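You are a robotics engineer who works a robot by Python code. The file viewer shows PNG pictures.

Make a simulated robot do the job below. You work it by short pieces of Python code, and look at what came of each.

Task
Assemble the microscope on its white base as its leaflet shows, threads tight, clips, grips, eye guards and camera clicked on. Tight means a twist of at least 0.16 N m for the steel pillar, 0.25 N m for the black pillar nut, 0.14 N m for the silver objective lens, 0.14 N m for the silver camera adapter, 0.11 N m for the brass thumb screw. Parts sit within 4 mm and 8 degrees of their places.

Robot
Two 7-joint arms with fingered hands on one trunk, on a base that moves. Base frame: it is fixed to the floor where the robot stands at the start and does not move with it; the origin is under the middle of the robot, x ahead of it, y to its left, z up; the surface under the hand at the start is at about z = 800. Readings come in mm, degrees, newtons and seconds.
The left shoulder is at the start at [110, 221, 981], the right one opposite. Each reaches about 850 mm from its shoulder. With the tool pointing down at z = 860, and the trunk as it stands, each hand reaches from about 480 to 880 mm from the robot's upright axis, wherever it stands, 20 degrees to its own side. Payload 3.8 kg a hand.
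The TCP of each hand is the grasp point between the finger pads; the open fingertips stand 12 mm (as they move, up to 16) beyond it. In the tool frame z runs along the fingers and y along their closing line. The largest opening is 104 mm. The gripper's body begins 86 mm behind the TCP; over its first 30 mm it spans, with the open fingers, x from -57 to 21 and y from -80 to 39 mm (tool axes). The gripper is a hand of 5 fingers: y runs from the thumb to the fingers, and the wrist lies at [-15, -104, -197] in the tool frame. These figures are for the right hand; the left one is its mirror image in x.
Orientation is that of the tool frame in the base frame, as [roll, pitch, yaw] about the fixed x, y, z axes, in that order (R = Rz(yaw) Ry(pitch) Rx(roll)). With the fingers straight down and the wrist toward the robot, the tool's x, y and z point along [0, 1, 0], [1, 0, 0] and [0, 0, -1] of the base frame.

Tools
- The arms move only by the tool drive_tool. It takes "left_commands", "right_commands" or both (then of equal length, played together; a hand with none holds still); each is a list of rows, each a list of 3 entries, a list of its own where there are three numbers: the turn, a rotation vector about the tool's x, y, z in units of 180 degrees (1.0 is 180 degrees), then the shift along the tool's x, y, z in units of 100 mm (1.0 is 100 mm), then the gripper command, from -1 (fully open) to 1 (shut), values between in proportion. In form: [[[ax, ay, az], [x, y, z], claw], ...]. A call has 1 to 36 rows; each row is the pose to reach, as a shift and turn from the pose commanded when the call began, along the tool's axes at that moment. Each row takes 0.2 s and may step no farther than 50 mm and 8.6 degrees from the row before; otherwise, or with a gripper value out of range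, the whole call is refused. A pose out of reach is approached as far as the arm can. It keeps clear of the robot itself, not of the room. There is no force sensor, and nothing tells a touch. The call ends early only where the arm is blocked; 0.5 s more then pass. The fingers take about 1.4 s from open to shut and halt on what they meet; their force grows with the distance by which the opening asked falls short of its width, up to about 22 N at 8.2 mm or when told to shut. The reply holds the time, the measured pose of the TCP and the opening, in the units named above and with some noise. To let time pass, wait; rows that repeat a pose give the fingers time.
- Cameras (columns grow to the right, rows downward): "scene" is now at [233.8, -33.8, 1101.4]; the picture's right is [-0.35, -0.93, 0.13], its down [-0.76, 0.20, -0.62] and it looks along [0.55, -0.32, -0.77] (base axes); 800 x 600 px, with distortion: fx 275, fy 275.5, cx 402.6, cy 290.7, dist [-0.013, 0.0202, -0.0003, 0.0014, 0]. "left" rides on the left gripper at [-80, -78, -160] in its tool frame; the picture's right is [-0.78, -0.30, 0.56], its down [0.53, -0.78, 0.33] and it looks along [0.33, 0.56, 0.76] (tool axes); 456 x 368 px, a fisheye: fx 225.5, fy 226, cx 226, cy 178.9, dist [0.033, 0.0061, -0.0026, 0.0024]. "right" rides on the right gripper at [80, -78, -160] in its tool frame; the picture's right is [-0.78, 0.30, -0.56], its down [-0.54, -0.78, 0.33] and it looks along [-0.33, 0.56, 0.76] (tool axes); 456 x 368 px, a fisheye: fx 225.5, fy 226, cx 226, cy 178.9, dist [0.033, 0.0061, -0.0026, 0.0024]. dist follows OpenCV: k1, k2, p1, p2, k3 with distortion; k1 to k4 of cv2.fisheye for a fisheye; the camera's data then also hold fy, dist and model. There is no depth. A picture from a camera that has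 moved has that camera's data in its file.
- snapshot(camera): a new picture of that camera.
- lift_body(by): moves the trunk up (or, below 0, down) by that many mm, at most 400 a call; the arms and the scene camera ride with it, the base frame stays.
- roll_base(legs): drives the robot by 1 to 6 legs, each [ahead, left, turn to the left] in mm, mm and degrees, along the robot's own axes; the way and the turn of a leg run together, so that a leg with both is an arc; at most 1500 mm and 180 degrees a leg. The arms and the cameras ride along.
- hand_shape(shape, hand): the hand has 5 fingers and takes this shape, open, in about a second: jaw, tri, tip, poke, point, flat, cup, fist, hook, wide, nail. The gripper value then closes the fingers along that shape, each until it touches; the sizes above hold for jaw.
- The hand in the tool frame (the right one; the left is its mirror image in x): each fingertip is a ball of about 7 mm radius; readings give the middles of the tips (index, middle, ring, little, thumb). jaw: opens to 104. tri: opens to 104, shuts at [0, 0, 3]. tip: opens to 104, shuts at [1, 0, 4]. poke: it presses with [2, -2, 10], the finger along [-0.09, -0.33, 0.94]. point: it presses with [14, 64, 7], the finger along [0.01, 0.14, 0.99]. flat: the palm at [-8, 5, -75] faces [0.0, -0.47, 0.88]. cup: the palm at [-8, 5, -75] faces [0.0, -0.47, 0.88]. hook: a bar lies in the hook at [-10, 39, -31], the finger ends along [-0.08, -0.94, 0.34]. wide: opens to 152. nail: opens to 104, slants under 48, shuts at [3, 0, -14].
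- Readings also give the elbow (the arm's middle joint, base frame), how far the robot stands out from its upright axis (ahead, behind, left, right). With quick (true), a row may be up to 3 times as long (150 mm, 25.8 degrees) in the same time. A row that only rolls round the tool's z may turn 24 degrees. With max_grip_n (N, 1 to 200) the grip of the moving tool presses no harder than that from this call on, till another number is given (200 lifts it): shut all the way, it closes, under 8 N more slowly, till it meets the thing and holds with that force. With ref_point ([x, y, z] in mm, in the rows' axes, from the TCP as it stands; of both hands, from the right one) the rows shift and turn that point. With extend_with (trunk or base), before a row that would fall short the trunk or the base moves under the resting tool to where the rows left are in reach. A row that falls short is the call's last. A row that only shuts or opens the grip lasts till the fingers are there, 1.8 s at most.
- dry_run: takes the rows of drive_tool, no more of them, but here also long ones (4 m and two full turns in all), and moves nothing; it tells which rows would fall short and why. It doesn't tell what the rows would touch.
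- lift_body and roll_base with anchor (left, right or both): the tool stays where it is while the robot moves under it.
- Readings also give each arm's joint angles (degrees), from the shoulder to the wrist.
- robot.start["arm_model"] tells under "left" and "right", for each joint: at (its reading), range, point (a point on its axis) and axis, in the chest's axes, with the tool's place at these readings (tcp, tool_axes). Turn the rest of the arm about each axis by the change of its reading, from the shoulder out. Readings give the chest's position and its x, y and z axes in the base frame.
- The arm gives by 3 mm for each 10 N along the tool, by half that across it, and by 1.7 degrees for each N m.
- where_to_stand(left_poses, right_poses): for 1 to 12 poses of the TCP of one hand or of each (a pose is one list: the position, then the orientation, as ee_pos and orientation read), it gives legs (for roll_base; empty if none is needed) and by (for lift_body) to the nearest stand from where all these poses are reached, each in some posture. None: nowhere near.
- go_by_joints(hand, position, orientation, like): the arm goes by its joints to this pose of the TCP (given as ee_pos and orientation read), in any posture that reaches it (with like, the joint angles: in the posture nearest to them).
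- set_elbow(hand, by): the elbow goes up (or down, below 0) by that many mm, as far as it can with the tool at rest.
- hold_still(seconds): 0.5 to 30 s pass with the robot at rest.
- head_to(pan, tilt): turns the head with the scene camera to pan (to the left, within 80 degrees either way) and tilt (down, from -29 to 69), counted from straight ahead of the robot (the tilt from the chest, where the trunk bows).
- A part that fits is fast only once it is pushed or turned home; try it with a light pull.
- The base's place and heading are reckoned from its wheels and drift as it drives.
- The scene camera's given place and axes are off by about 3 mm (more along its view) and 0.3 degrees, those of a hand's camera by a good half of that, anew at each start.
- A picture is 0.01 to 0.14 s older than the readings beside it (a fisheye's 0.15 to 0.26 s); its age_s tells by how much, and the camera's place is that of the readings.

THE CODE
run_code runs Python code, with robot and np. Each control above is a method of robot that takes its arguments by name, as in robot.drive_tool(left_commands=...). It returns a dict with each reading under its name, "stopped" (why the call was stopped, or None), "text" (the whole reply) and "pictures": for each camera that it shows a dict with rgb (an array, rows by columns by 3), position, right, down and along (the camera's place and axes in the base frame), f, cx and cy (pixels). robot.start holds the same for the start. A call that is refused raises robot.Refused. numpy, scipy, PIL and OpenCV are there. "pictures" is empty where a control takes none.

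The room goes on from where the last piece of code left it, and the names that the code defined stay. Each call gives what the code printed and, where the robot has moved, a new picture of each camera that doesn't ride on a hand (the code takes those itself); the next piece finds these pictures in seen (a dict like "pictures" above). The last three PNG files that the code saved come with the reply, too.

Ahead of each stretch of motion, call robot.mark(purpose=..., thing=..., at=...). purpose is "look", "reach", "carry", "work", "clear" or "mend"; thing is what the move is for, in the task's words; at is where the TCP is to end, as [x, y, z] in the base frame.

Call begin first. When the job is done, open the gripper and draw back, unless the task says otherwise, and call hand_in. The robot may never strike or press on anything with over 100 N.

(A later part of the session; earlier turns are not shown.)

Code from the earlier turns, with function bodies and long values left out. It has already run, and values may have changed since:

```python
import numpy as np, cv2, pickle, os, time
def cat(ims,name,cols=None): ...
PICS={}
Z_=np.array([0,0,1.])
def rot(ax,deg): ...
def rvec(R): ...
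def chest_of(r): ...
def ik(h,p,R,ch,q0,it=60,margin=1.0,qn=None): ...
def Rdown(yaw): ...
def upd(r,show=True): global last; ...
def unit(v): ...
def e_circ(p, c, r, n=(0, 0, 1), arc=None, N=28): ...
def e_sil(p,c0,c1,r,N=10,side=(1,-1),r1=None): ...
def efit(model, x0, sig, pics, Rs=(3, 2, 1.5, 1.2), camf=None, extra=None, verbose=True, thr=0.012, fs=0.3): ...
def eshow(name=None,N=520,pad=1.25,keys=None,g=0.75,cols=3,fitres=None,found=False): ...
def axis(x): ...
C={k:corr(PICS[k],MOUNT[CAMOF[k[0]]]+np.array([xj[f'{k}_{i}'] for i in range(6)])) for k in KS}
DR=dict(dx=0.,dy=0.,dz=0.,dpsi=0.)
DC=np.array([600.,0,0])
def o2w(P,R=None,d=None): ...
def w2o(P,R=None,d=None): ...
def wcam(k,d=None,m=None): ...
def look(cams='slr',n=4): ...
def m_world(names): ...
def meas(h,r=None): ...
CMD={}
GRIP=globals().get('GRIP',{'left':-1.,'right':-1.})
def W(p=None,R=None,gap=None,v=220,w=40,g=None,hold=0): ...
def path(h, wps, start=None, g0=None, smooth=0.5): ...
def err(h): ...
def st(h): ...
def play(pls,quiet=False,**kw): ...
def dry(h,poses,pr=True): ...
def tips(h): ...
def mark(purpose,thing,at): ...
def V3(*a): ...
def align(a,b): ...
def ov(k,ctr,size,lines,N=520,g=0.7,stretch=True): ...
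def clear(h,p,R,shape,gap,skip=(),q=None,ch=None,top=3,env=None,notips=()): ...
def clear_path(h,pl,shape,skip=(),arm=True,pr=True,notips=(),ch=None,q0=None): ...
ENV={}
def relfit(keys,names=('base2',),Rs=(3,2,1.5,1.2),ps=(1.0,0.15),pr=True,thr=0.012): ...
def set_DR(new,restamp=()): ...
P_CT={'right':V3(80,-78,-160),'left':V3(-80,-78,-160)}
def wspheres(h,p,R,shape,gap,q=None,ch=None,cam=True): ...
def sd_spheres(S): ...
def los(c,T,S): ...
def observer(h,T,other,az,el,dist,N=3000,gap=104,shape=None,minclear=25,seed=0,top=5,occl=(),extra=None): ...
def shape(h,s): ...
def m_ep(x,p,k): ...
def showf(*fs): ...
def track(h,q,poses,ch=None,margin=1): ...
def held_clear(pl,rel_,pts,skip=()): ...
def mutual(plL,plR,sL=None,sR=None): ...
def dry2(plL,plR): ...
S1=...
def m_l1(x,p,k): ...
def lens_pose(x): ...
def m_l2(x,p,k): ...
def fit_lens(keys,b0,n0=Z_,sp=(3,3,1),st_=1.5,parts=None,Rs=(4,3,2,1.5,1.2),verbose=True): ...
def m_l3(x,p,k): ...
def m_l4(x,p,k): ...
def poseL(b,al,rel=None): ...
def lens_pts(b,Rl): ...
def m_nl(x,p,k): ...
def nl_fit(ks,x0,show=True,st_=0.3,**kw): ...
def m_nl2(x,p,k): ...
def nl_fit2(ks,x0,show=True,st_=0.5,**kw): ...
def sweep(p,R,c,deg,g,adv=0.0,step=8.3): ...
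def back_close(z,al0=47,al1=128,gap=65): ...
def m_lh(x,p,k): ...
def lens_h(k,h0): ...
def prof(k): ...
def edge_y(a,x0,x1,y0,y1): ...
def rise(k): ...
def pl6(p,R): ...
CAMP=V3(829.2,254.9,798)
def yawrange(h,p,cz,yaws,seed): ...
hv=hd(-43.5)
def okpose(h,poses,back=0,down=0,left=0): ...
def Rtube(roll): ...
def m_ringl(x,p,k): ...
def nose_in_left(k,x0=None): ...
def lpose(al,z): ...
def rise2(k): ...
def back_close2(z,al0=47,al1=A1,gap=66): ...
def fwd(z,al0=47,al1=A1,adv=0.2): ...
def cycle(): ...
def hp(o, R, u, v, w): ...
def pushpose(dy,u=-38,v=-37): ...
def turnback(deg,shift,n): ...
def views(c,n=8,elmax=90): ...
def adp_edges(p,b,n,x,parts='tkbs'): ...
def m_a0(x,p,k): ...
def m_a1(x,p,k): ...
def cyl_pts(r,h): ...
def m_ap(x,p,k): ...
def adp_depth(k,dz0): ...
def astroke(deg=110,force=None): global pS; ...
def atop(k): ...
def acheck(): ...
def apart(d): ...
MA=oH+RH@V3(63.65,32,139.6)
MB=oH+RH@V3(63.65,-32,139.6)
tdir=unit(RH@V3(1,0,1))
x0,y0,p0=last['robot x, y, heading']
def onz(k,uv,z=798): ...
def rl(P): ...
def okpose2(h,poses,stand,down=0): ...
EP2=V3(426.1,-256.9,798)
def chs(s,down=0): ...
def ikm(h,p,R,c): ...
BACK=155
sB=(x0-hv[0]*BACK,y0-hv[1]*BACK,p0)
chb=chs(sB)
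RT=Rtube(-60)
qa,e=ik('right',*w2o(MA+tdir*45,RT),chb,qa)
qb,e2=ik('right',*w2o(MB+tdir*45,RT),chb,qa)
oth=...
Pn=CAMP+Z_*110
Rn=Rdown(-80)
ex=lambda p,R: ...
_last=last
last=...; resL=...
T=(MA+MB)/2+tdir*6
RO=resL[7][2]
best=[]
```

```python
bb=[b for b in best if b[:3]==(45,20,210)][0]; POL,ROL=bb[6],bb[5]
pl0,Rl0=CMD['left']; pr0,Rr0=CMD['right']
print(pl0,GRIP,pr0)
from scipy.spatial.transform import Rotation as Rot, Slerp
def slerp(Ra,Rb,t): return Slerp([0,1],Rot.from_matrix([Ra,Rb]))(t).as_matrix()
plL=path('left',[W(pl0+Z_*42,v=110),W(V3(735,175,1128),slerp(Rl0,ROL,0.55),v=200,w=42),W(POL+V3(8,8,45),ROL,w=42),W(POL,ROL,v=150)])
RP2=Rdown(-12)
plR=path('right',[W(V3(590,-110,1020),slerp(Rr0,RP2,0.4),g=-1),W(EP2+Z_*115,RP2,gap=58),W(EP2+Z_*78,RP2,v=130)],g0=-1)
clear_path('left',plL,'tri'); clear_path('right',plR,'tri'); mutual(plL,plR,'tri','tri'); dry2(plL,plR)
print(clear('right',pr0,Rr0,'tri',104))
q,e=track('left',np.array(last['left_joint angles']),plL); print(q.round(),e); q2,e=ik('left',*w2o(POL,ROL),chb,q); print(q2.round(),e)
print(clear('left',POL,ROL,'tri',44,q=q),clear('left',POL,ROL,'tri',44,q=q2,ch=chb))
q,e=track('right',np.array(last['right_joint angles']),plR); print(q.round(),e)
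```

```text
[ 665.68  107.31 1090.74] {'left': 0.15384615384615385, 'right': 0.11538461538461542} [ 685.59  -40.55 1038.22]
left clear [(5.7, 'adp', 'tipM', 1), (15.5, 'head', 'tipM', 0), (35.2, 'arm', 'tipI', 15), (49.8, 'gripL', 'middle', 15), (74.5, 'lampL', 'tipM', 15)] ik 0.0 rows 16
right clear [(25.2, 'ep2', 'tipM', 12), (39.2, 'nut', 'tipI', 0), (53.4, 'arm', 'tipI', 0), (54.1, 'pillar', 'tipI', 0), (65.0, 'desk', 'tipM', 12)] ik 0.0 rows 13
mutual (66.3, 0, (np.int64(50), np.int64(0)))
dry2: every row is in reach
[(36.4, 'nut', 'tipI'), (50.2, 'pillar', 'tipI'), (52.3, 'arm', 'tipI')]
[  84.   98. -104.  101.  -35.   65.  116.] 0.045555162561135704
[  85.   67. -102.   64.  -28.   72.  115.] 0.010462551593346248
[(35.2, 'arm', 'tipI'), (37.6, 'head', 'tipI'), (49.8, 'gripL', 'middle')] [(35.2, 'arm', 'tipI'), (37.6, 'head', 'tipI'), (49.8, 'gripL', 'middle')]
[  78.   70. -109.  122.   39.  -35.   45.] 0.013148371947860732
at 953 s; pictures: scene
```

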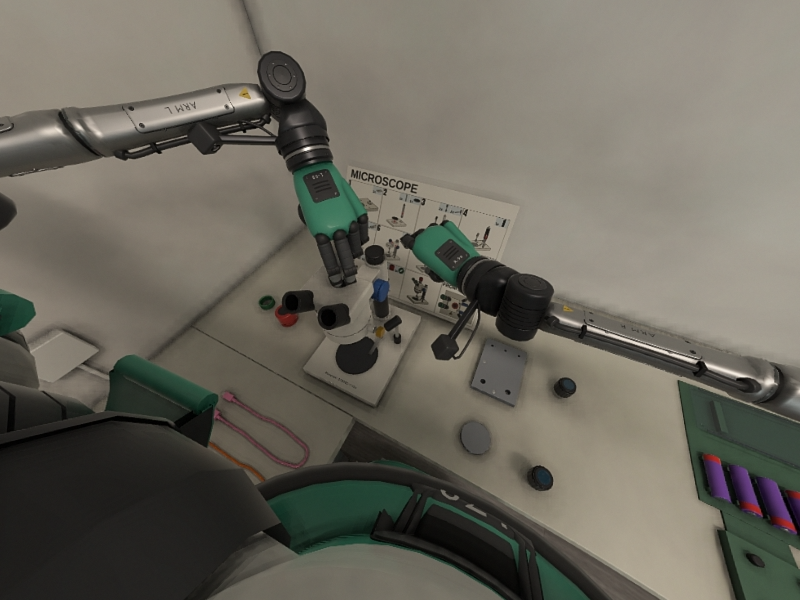

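```python
mark('reach','eyepiece',EP2+Z_*78)
shape('right','tri')
play({'left':plL,'right':plR+[plR[-1]]*2})
ks=look('slr',3); print(ks)
relfit(ks[:1],names=('base2','holder','cam'))
showf(axis)
cat([ov(ks[2],EP2+Z_*25,110,[]),ov(ks[1],(MA+MB)/2,150,[]),ov(ks[0],EP2+Z_*25,110,[])],'a.png')
```

```text
l t 957.8 p [738.13 198.37 983.89] z [-0.477, -0.115, -0.872] yaw -93.2 err [-0.4  -0.03 -0.58] [-0.15  0.06 -0.27] gap 45.0 q [82, 98, -102, 101, -35, 65, 116] elb [624, 524, 1256]
r t 957.8 p [ 424.75 -256.41  877.09] z [-0.003, 0.001, -1.0] yaw -11.8 err [-1.35  0.49  1.09] [0.04 0.2  0.21] gap 58.1 q [79, 71, -110, 123, 40, -35, 44] elb [31, -290, 1222]
['s351', 'l351', 'r351']
s351 [ 0.02  0.57  0.93  0.06 -0.04  0.06] n 154 / 212 med 0.13
axis (x) :: return unit([np.tan(np.radians(x.get('tx',0))),np.tan(np.radians(x.get('ty',0))),1])
at 958 s; pictures: scene, a.png
```

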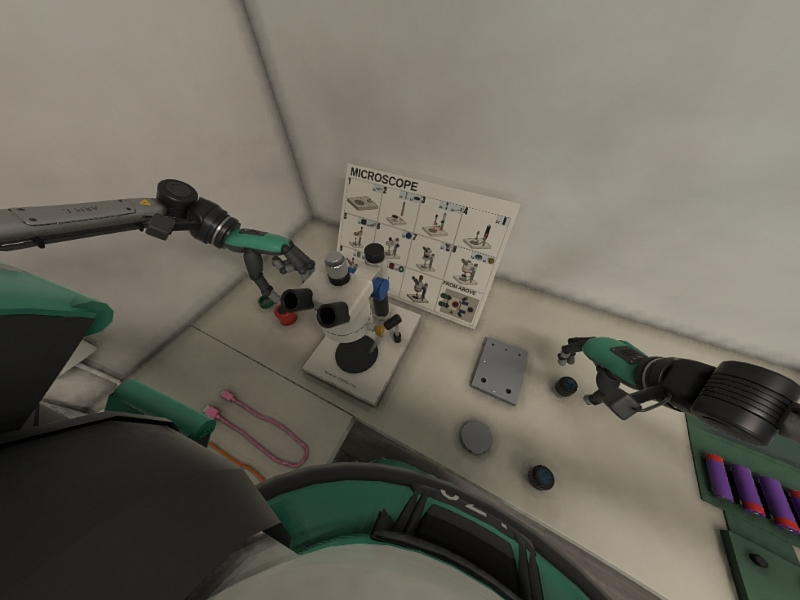

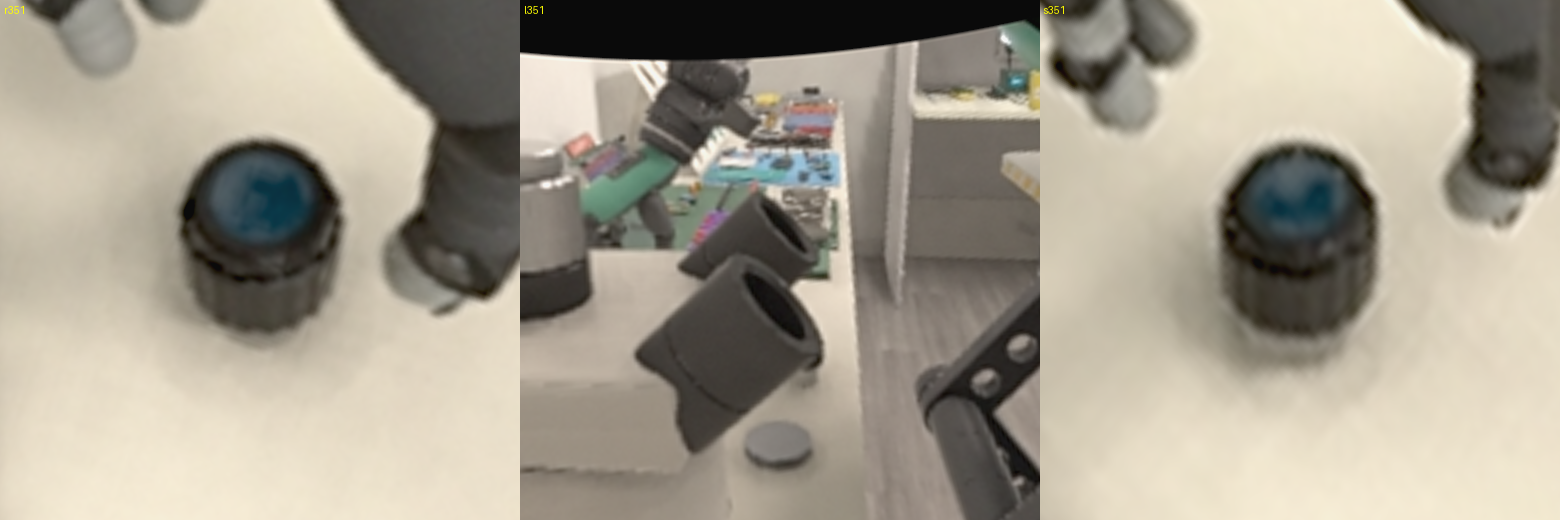

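```python
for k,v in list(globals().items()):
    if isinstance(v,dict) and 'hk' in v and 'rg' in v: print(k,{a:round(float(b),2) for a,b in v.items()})
xe=dict(x=EP2[0],y=EP2[1],z=798,hb=21,hk=44,h=51,rk=16.7,rg=10.5,rt=14.7,rb=11.6,barrel=0)
xe1=efit(m_ep,xe,dict(x=3,y=3),{'r351':C['r351']})
xe2=efit(m_ep,xe,dict(x=3,y=3),{'s351':C['s351']})
xe3=efit(m_ep,xe,dict(x=3,y=3,hb=2,h=2,rk=1,rg=1,rt=1),{k:C[k] for k in ('s351','r351')})
eshow('a.png')
print(tips('right'))
```

```text
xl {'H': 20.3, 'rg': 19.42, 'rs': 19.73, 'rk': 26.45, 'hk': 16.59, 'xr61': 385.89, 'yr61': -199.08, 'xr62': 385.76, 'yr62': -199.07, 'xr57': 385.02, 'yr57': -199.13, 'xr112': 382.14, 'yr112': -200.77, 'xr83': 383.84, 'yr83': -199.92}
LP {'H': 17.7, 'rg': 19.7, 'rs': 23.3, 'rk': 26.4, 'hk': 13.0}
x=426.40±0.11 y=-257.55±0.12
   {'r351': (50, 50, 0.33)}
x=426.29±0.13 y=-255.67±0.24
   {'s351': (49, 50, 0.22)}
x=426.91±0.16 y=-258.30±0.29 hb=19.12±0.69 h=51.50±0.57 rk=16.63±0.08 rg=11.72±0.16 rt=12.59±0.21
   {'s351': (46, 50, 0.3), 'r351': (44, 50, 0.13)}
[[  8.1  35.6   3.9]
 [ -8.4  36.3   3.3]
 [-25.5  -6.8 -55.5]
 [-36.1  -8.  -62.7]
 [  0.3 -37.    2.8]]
at 958 s; pictures: a.png
```

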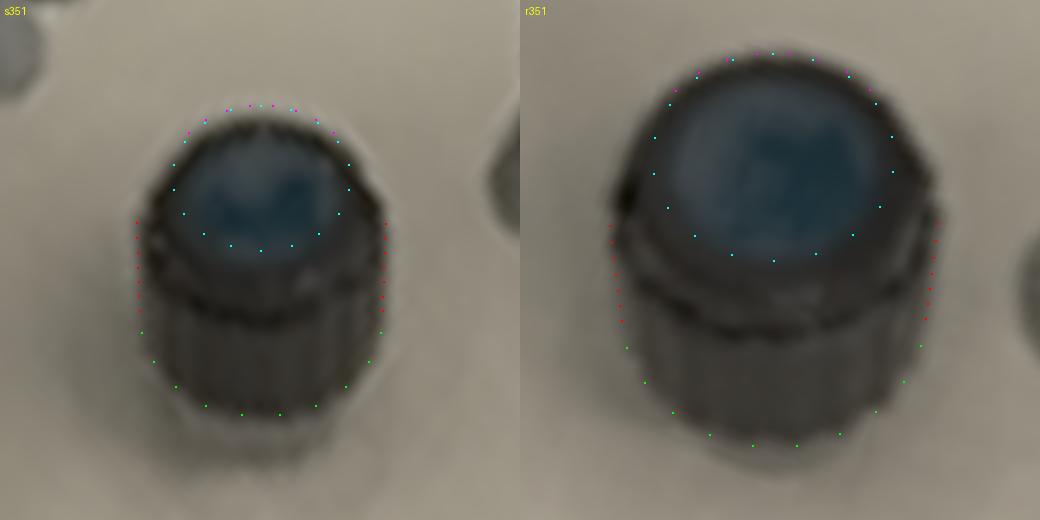

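```python
PG=V3(426.9,-257.2,798+35.0)-RP2[:,1]*0.3
mark('reach','eyepiece',PG)
pl=path('right',[W(PG,RP2,gap=50,v=90)])
clear_path('right',pl,'tri')
pl+= [(PG,RP2,1.0)]
play({'right':pl},max_grip_n=14)
print(tips('right'))
ks=look('sr',3)
cat([ov(ks[1],EP2+Z_*25,110,[]),ov(ks[0],EP2+Z_*25,110,[])],'a.png')
```

```text
right clear [(8.7, 'ep2', 'tipT', 4), (22.0, 'desk', 'tipM', 4), (47.9, 'holder', 'tipI', 4), (124.6, 'ep1', 'thumb', 4), (163.7, 'riser', 'tipT', 4)] ik 0.0 rows 5
r t 960.8 p [ 426.15 -256.6   834.49] z [-0.003, 0.001, -1.0] yaw -11.8 err [-0.46  0.54  1.49] [0.04 0.2  0.21] gap 26.5 q [73, 67, -109, 117, 32, -31, 50] elb [44, -295, 1203]
[[  9.   19.    3.8]
 [ -8.9  18.8   3.6]
 [-24.4  -6.9 -60.2]
 [-36.2  -7.8 -66.5]
 [ -0.7 -21.8   3. ]]
at 961 s; pictures: scene, a.png
```

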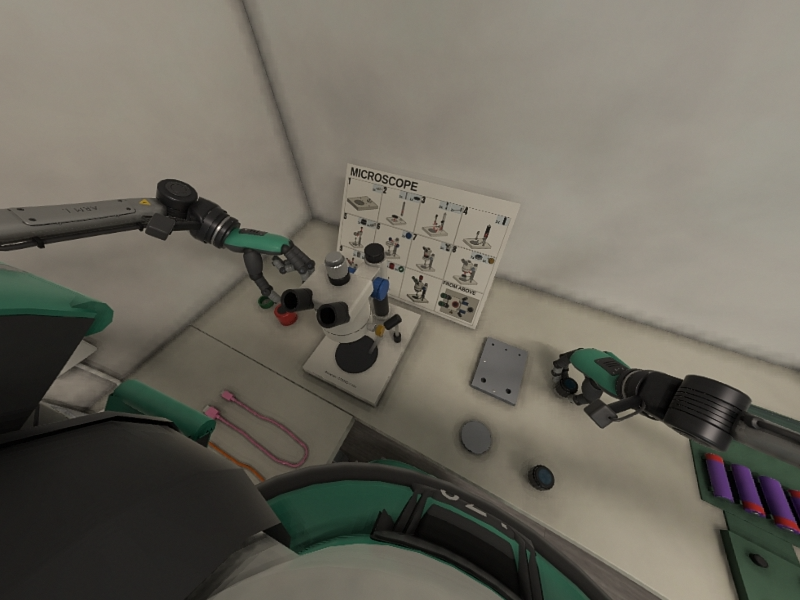

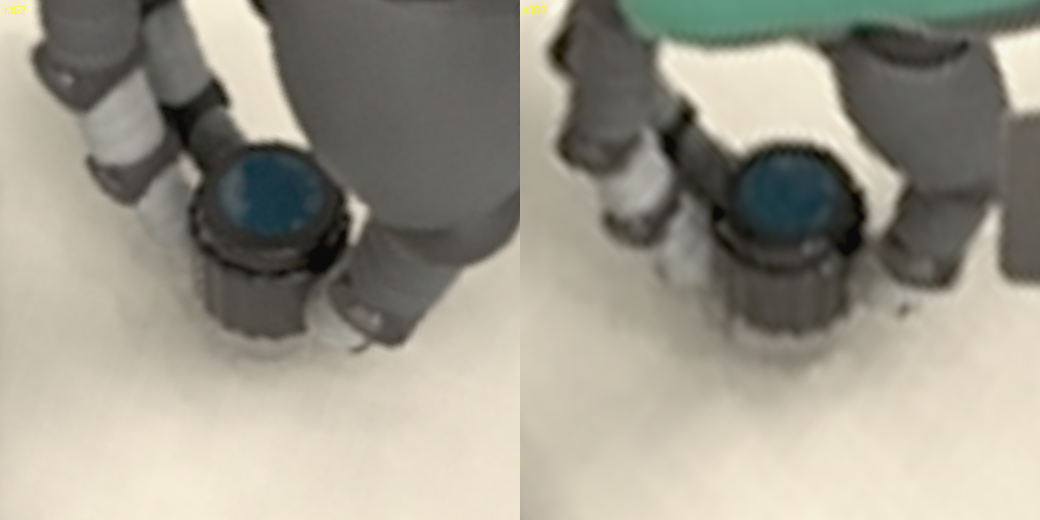

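```python
ENV.pop('ep2',None)
PRE_A=MA+tdir*58
mark('carry','eyepiece',MA+tdir*16)
p1=V3(470,-235,975)
pl=path('right',[W(PG+Z_*35,v=100),W(p1,slerp(RP2,RT,0.25),v=200)])
clear_path('right',pl,'tri'); dry('right',pl)
play({'right':pl})
print(tips('right')[[0,1,4]])
ks=look('sr',3)
c=CMD['right'][0]
cat([ov(ks[1],c,110,[]),ov(ks[0],c,110,[])],'a.png')
```

```text
right clear [(25.9, 'desk', 'tipM', 0), (59.4, 'holder', 'index', 0), (131.2, 'ep1', 'thumb', 0), (165.1, 'riser', 'tipI', 0), (168.2, 'leaflet', 'middle', 7)] ik 0.0 rows 8
right dry: every row is in reach
r t 962.9 p [ 469.93 -234.47  976.39] z [0.107, -0.161, -0.981] yaw -5.2 err [-0.07  0.53  1.39] [0.09 0.23 0.  ] gap 26.1 q [87, 70, -105, 133, 38, -45, 44] elb [39, -296, 1241]
[[  9.   19.    3.8]
 [ -8.9  18.8   3.6]
 [  1.  -22.2   3.8]]
at 963 s; pictures: scene, a.png
```

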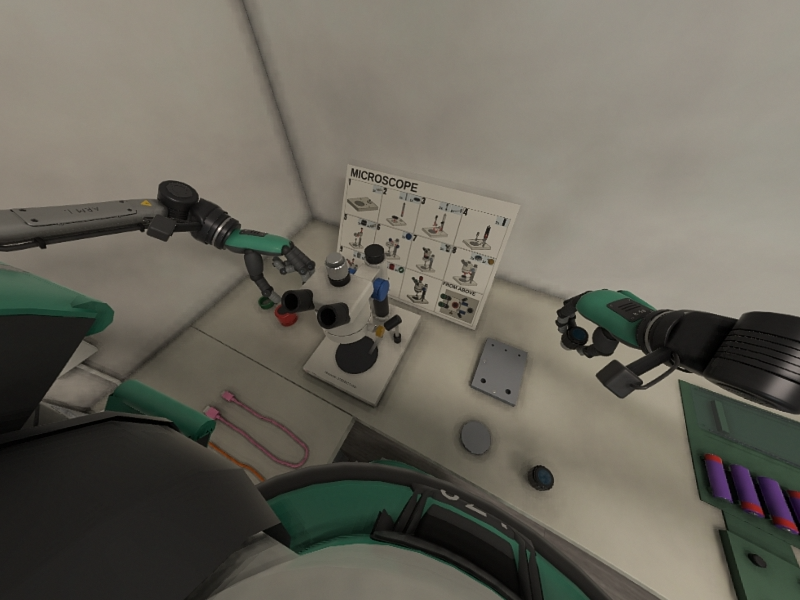

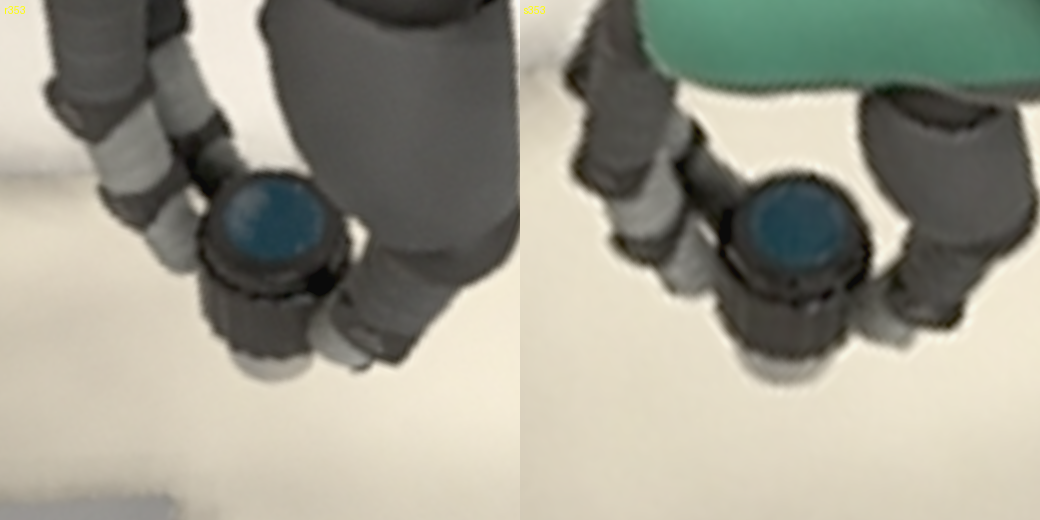

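```python
eL=err('left'); eR=err('right'); cR=CMD['right']; ee_before={h:meas(h) for h in CMD}
r=upd(robot.roll_base(legs=[[-155,0,0]],anchor='left'))
print(r['text'][:1500])
for h in CMD: print(h,meas(h)[0].round(1),ee_before[h][0].round(1))
ks=look('slr',3)
showf(wcam); showf(o2w); showf(relfit)
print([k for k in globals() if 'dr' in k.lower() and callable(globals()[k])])
```

```text
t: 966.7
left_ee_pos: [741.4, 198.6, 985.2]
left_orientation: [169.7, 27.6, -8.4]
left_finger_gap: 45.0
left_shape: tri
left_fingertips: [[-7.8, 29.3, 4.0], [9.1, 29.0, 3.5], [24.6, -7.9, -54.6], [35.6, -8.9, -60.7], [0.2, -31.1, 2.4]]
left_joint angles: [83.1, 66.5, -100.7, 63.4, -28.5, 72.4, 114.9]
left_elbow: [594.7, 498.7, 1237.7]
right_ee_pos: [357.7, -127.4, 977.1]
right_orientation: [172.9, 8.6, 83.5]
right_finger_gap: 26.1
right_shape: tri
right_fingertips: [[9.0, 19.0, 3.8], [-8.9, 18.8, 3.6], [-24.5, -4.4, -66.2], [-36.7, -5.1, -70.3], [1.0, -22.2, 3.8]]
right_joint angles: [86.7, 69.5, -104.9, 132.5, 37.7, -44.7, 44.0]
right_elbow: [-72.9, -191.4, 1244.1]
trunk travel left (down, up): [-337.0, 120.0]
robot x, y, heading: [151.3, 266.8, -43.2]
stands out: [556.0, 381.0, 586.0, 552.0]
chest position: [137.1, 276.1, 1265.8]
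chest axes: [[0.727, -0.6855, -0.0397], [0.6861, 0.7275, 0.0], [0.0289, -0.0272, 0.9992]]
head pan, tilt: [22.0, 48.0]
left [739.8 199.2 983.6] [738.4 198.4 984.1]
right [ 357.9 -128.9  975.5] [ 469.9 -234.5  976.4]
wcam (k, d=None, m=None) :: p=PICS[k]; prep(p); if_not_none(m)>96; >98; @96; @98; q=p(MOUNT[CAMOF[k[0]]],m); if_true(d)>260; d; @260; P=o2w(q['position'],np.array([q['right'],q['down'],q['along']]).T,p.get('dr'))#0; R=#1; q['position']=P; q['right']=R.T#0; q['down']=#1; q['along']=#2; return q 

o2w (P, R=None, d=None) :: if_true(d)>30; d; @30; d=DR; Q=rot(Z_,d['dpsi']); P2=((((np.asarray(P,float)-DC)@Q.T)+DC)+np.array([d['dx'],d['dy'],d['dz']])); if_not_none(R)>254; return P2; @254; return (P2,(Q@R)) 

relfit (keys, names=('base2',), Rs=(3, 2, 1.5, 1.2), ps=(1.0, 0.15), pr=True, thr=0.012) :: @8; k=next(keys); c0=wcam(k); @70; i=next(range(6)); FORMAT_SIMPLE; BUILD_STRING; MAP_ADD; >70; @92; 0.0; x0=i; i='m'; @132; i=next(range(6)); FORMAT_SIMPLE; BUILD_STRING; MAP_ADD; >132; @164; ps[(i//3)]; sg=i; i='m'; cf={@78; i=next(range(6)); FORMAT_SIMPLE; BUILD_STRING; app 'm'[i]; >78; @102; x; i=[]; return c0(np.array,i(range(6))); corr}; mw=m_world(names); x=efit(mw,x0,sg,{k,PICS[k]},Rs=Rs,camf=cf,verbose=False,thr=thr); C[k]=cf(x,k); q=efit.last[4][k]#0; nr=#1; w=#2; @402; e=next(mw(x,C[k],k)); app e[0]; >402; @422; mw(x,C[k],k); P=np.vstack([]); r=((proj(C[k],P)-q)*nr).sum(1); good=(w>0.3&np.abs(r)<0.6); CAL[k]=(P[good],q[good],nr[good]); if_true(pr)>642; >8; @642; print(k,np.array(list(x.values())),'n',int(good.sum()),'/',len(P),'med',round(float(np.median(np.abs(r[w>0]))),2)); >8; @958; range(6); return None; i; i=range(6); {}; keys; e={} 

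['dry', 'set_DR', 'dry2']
at 967 s; pictures: scene
```

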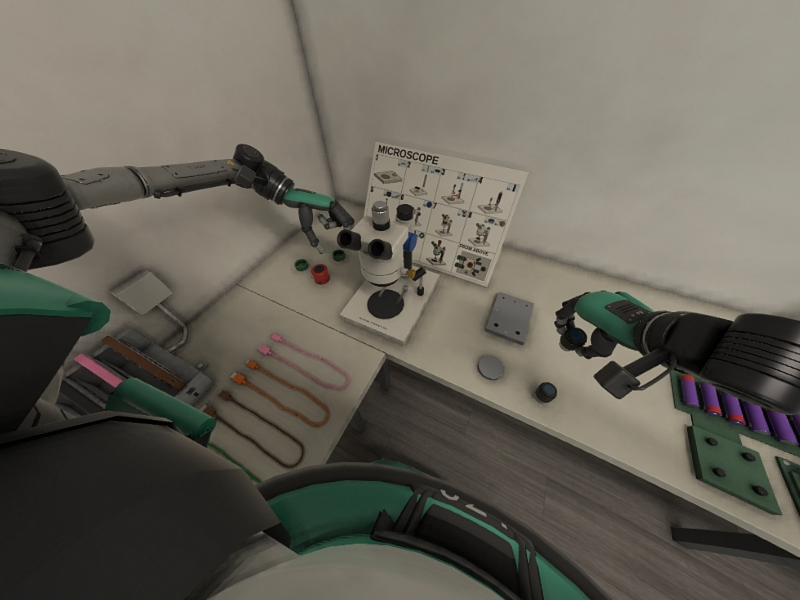

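```python
showf(set_DR); showf(m_world); print(DC,ks)
def fitDR(keys,names,d0=None,Rs=(5,4,3,2,1.5,1.2),sig=dict(dx=5,dy=5,dz=1,dpsi=0.7)):
    d0=dict(d0 or DR)
    cf=lambda x,k: wcam(k,d=dict(x))
    return efit(m_world(names),d0,sig,{k:PICS[k] for k in keys},Rs=Rs,camf=cf)
dA=fitDR(['s351'],('base2','holder','cam'))
dB=fitDR([ks[0]],('base2','holder','cam'))
eshow('a.png',N=900)
```

```text
set_DR (new, restamp=()) :: @24; h=next(CMD); MAP_ADD; >24; @64; w2o(*CMD[h]); old=h; h=CMD; DR.update(new); @118; h=next(old); CMD[h]=o2w(*old[h]); >118; @162; old; @170; k=next(restamp); PICS[k]['dr']=dict(DR); >170; @230; restamp; return None; h; h={} 

m_world (names) :: model={E=[]; @12; n=next(names); E=(E+=OBJ[n][0](OBJ[n][1],p,k)); >12; @84; names; return E}; return model 

[600.   0.   0.] ['s354', 'l354', 'r354']
dx=0.30±0.16 dy=0.20±0.10 dz=-2.24±0.27 dpsi=0.25±0.03
   {'s351': (164, 212, 0.13)}
dx=-0.01±0.21 dy=-0.50±0.14 dz=-1.87±0.28 dpsi=0.25±0.03
   {'s354': (181, 212, 0.12)}
at 967 s; pictures: a.png
```

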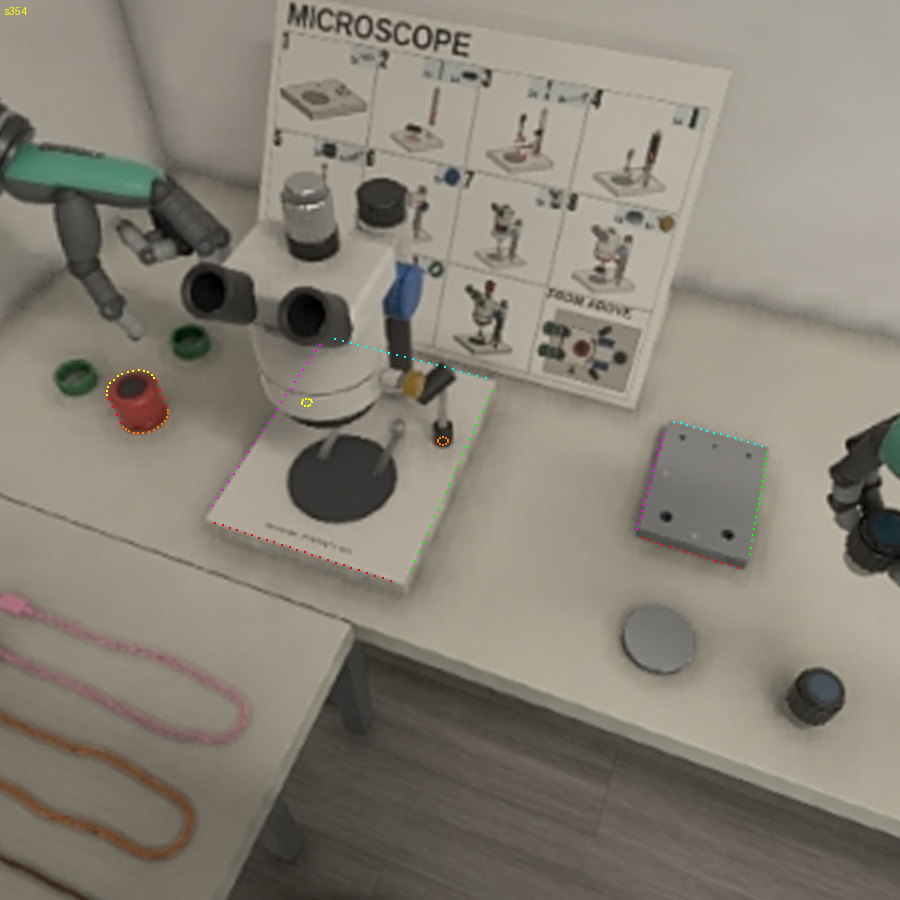

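```python
set_DR(dict(dx=DR['dx']-0.3,dy=DR['dy']-0.7),restamp=ks)
for k in ks: C[k]=wcam(k)
print(eR,eL)
CMD['right']=(meas('right')[0]-V3(-0.3,0.5,1.3),cR[1].copy()); CMD['right']=(CMD['right'][0],rot(Z_,0.3)@cR[1])
CMD['left']=meas('left')
st('right'); st('left')
ch=chest_of(last)
def circ3(c,r,n,N=60):
    n=unit(n); a=unit(np.cross(n,[0.3,0.5,0.8])); b=np.cross(n,a); t=np.linspace(0,2*np.pi,N,endpoint=False)[:,None]
    return c+r*(np.cos(t)*a+np.sin(t)*b)
L=[circ3(MA,17,tdir),circ3(MA,11.8,tdir),circ3(MB,17,tdir),circ3(MB,11.8,tdir)]
cat([ov('l354',(MA+MB)/2,100,L,N=640),ov('s354',(MA+MB)/2,120,L,N=640),ov('l350',(MA+MB)/2,120,L,N=640),ov('s351',(MA+MB)/2,120,L,N=640)],'a.png',2)
```

```text
(array([-0.07,  0.53,  1.39]), array([0.09, 0.23, 0.  ])) (array([-0.1 , -0.03, -0.38]), array([-0.25, -0.03, -0.33]))
r t 966.7 p [ 357.57 -129.56  975.49] z [0.107, -0.161, -0.981] yaw -5.1 err [-0.3  0.5  1.3] [ 0.09  0.23 -0.2 ] gap 26.1 q [87, 70, -105, 132, 38, -45, 44] elb [-73, -191, 1244]
l t 966.7 p [739.53 198.48 983.59] z [-0.476, -0.113, -0.872] yaw -93.3 err [0. 0. 0.] [0. 0. 0.] gap 45.0 q [83, 66, -101, 63, -28, 72, 115] elb [595, 499, 1238]
at 967 s; pictures: a.png
```

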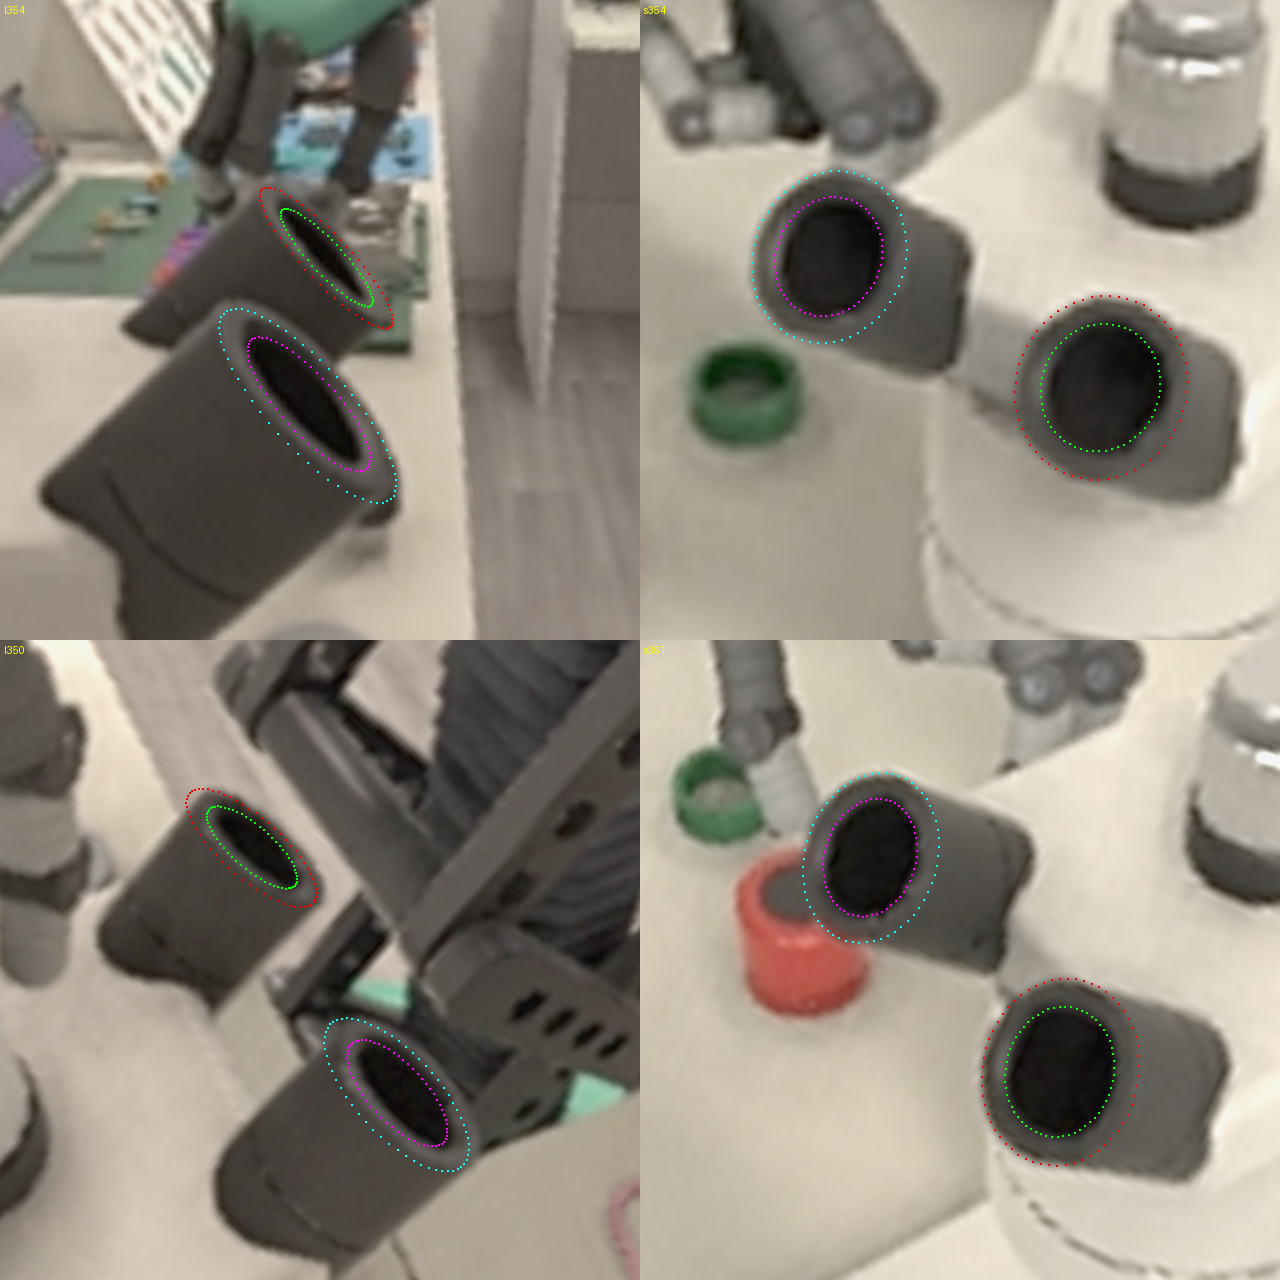

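```python
CMD['right']=(CMD['right'][0],rot(Z_,0.1)@cR[1])
showf(cyl_pts)
relE=(V3(0,-0.5,36.5),np.diag([1,-1,-1.]))
pr0,Rr0=CMD['right']
plR=path('right',[W(V3(470,60,1105),slerp(Rr0,RT,0.7),v=220),W(MA+tdir*85,RT,v=200),W(MA+tdir*48,RT,v=90)])
clear_path('right',plR,'tri'); held_clear(plR,relE,cyl_pts(12,51)); mutual([(*CMD['left'],GRIP['left'])],plR,'tri','tri'); dry('right',plR+[(MA+tdir*12,RT,1),(MB+tdir*70,RT,1),(MB+tdir*12,RT,1)])
q,e=track('right',np.array(last['right_joint angles']),plR); print(q.round(),e)
```

```text
cyl_pts (r, h) :: t=np.radians(np.arange(0,360,20)); c=(np.stack([np.cos(t),np.sin(t),(0*t)],1)*r); return {return ((np.vstack([c,(c+[0,0,(h/2)]),(c+[0,0,h])])@Rl.T)+b)} 

right clear [(37.0, 'head', 'tipM', 14), (80.6, 'adp', 'tipM', 14), (121.4, 'ep1', 'tipT', 0), (129.3, 'arm', 'tipI', 14), (154.4, 'tboss', 'tipT', 14)] ik 0.0 rows 15
held [(11.5, 'head', 14), (65.2, 'adp', 14), (94.5, 'ep1', 0), (104.1, 'arm', 14)]
mutual (78.0, 11, (np.int64(97), np.int64(95)))
right dry: every row is in reach
[ 94.  -2. -99. 114.  18. -82.  55.] 0.025694143636723232
at 967 s; pictures: scene
```

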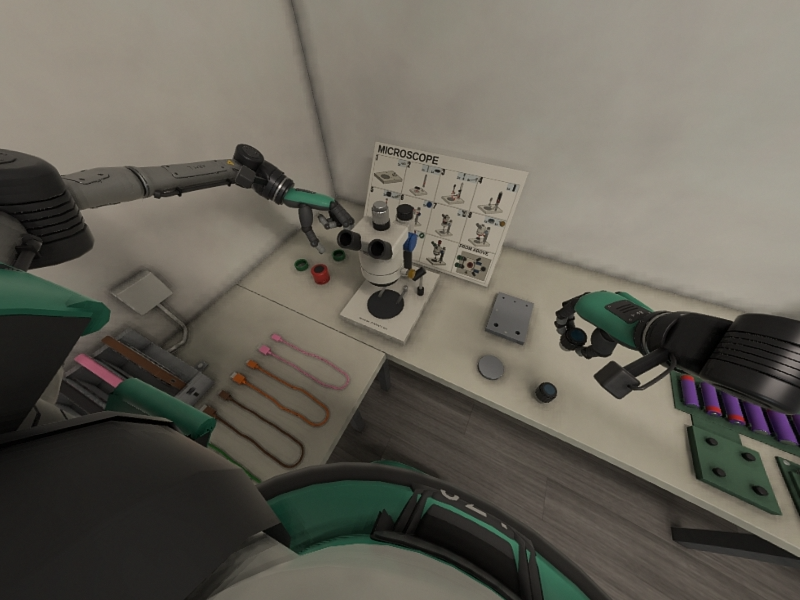

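```python
mark('carry','eyepiece',MA+tdir*16)
play({'right':plR+[plR[-1]]*2})
print(tips('right')[[0,1,4]])
ks=look('slr',4); print(ks)
c=MA+tdir*22
p,R=meas('right'); b=p+R@relE[0]
L=[circ3(MA,17,tdir),circ3(MA,11.8,tdir),circ3(b,11.6,R[:,2]),circ3(b-R[:,2]*21,16.7,R[:,2]),circ3(b-R[:,2]*51,14.7,R[:,2])]
cat([ov(ks[1],c,100,L,N=640),ov(ks[2],c,100,L,N=640),ov(ks[1],c,100,[],N=640),ov(ks[2],c,100,[],N=640)],'a.png',2)
```

```text
r t 970.3 p [ 566.52  162.35 1107.59] z [0.494, -0.502, -0.71] yaw 22.3 err [ 1.43 -0.32  0.92] [0.15 0.14 0.36] gap 26.0 q [88, -1, -95, 114, 15, -83, 49] elb [249, -88, 1241]
[[  9.1  17.6   3.9]
 [ -8.9  18.8   3.6]
 [  0.7 -22.6   3.5]]
['s355', 'l355', 'r355']
at 970 s; pictures: scene, a.png
```

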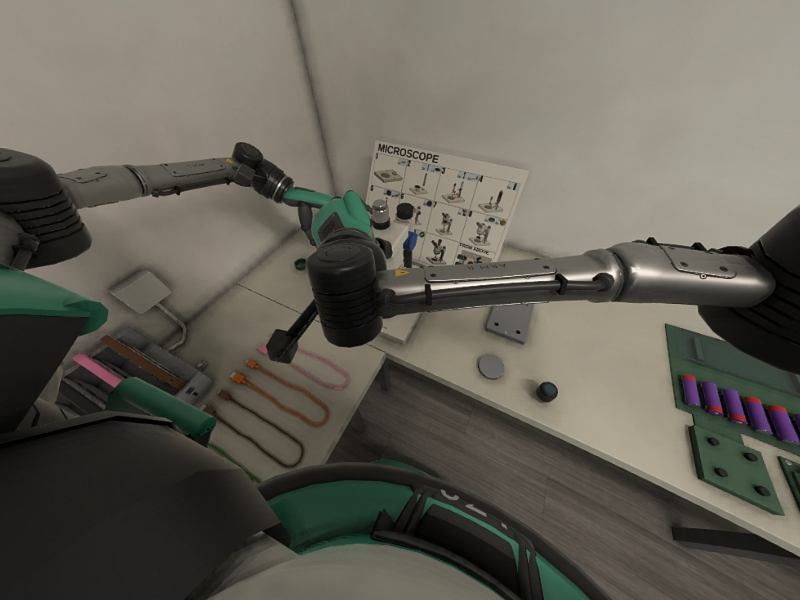

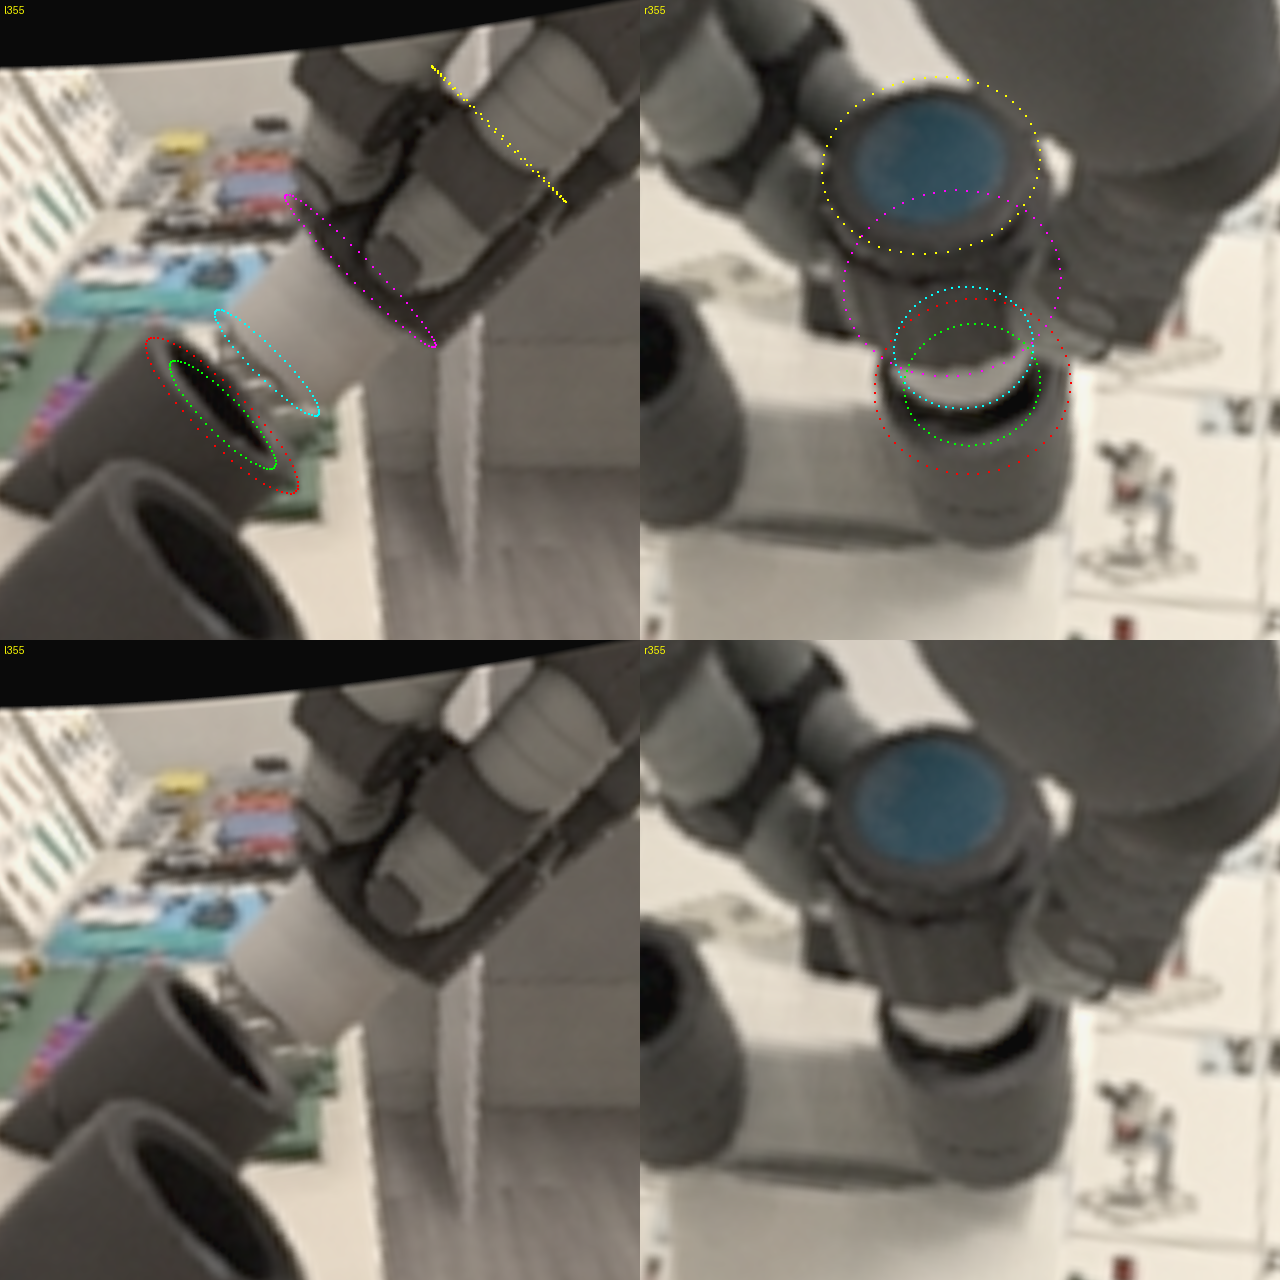

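```python
UP=unit(Z_-tdir*(tdir@Z_)); LF=np.cross(UP,-tdir); print(UP,LF)
def mk_et(M,tube=True):
    def m(x,p,k):
        h=k[0]
        o=M+UP*x['u'+h]+LF*x['v'+h]+tdir*x['s'+h]
        n=unit(tdir+UP*np.tan(np.radians(x['tu']))+LF*np.tan(np.radians(x['tv'])))
        b=o+UP*x['eu']+LF*x['ev']+tdir*x['es']
        F=lambda t:b+n*t
        E=[]
        if h==x_obs[0]:
            E+=[e_circ(p,o,x['rbore'],tdir,N=24),e_sil(p,o-tdir*2,o-tdir*x['tl'],17,N=10,side=x_obs[1])]
            E+=[e_sil(p,F(2),F(x['hb']-2),x['rb'],N=9),e_circ(p,F(x['hb']),x['rb'],n,arc=(-70,70),N=20),e_circ(p,F(0),x['rb']-0.5,n,arc=(-60,60),N=16)]
        else:
            E+=[e_circ(p,o,x['rbore'],tdir,arc=(-75,75),N=24),e_sil(p,o-tdir*2,o-tdir*20,17,N=10)]
            E+=[e_circ(p,F(0),x['rb']-0.3,n,arc=(-60,60),N=20),e_circ(p,F(x['hb']),x['rk'],n,arc=(-40,40),N=12),e_circ(p,F(x['h']),x['rg'],n,N=24)]
        return E
    return m
x_obs=['l',(1,-1)]
x=dict(ul=0,vl=0,sl=0,ur=0,vr=0,sr=0,eu=0,ev=0,es=11.5,tu=0,tv=0,rbore=11.6,rb=11.6,hb=21,rk=16.5,h=51,rg=10,tl=22)
sg=dict(ul=2,vl=1,sl=2,ur=2,vr=2,sr=1,eu=3,ev=3,es=3,tu=3,tv=3,rbore=0.5,rb=0.5,hb=1.5,h=2,rg=1,rk=0.5)
xf=efit(mk_et(MA),x,sg,{k:C[k] for k in ks[1:]},Rs=(2.5,2,1.5,1.2))
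eshow('a.png',N=700)
```

```text
[ 0.49 -0.51  0.71] [ 0.72  0.7  -0.  ]
ul=0.74±0.18 vl=-1.33±0.87 sl=1.93±0.24 ur=3.31±0.43 vr=0.38±0.12 sr=-0.58±0.86 eu=-1.19±0.17 ev=0.42±0.26 es=10.56±0.18 tu=1.40±0.54 tv=0.06±0.37 rbore=13.11±0.17 rb=11.64±0.11 hb=18.32±0.18 rk=15.75±0.28 h=50.11±0.66 rg=10.32±0.14
   {'l355': (73, 80, 0.23), 'r355': (67, 72, 0.15)}
at 970 s; pictures: a.png
```

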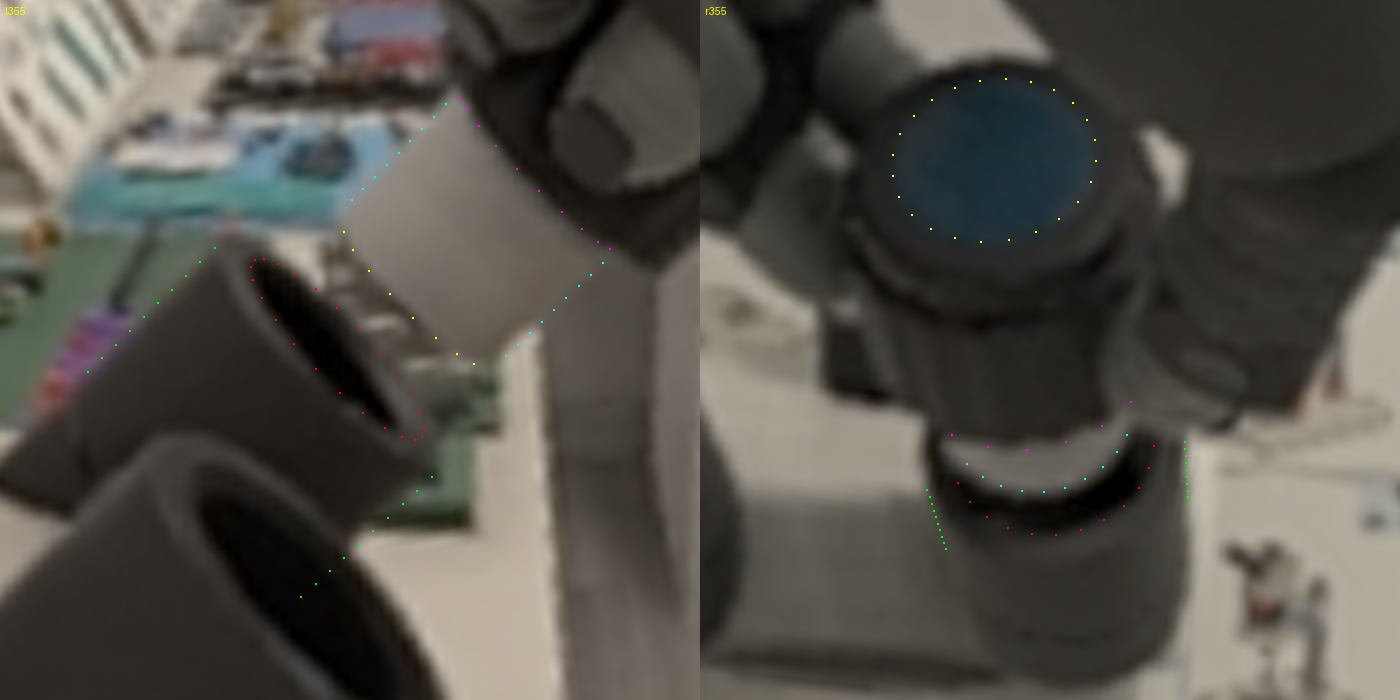

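```python
def m_tubes(x,p,k):
    Rr=rot(LF,-x['tt'])
    td=Rr@tdir
    o=UP*x['u']+LF*x['v']+tdir*x['s']
    a=MA+o+UP*x['da']; b=MB+o
    E=[e_sil(p,a-td*2,a-td*22,x['r'],N=12,side=(S1,)),e_sil(p,a-td*2,a-td*11,x['r'],N=6,side=(-S1,)),
       e_sil(p,b-td*15,b-td*32,x['r'],N=10,side=(S1,)),e_sil(p,b-td*2,b-td*32,x['r'],N=14,side=(-S1,)),
       e_circ(p,b,x['r']-0.3,td,arc=(115,245),N=24)]
    return E
S1=1
P_=m_tubes(dict(tt=0,u=0,v=0,s=0,da=0,r=17),C['l355'],'l')[0][0]
if (P_[0]-MA)@UP<0: S1=-1
for k in ('l351','l354','l355'):
    xt=efit(m_tubes,dict(tt=0,u=0.5,v=0,s=1.5,da=0,r=17),dict(tt=2,u=2,s=2,da=0.5,r=0.7),{k:C[k]},Rs=(2,1.5,1.2))
im1=eshow(None,N=700)
def m_bar(x,p,k):
    n=unit(tdir+UP*np.tan(np.radians(x['tu']))); b=MA+UP*x['u']+tdir*x['s']; F=lambda t:b+n*t
    return [e_sil(p,F(2),F(x['hb']-1.5),x['rb'],N=12),e_circ(p,F(x['hb']),x['rb'],n,arc=(-70,70),N=20),e_circ(p,F(0),x['rb']-0.5,n,arc=(-60,60),N=16),e_sil(p,F(x['hb']+3),F(40),x['rk'],N=10,side=(-S1*-1,))]
xb=efit(m_bar,dict(tu=1,u=-0.4,s=12.5,hb=18.5,rb=11.6,rk=16.5),dict(tu=3,u=2,s=2,hb=2,rb=0.5,rk=0.3),{'l355':C['l355']},Rs=(2,1.5,1.2))
im2=eshow(None,N=700)
cat(im1+im2,'a.png')
```

```text
tt=0.03±0.39 u=-0.16±0.16 s=1.02±0.10 da=-0.49±0.13 r=16.63±0.05
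   {'l351': (53, 54, 0.11)}
tt=0.52±0.43 u=0.82±0.18 s=1.29±0.10 da=-0.46±0.14 r=16.78±0.06
   {'l354': (54, 54, 0.15)}
tt=0.17±0.41 u=1.31±0.16 s=2.07±0.11 da=-0.41±0.13 r=16.79±0.05
   {'l355': (53, 54, 0.1)}
tu=0.63±0.41 u=0.04±0.11 s=12.75±0.13 hb=18.05±0.16 rb=11.44±0.09 rk=16.62±0.18
   {'l355': (51, 52, 0.15)}
at 970 s; pictures: a.png
```

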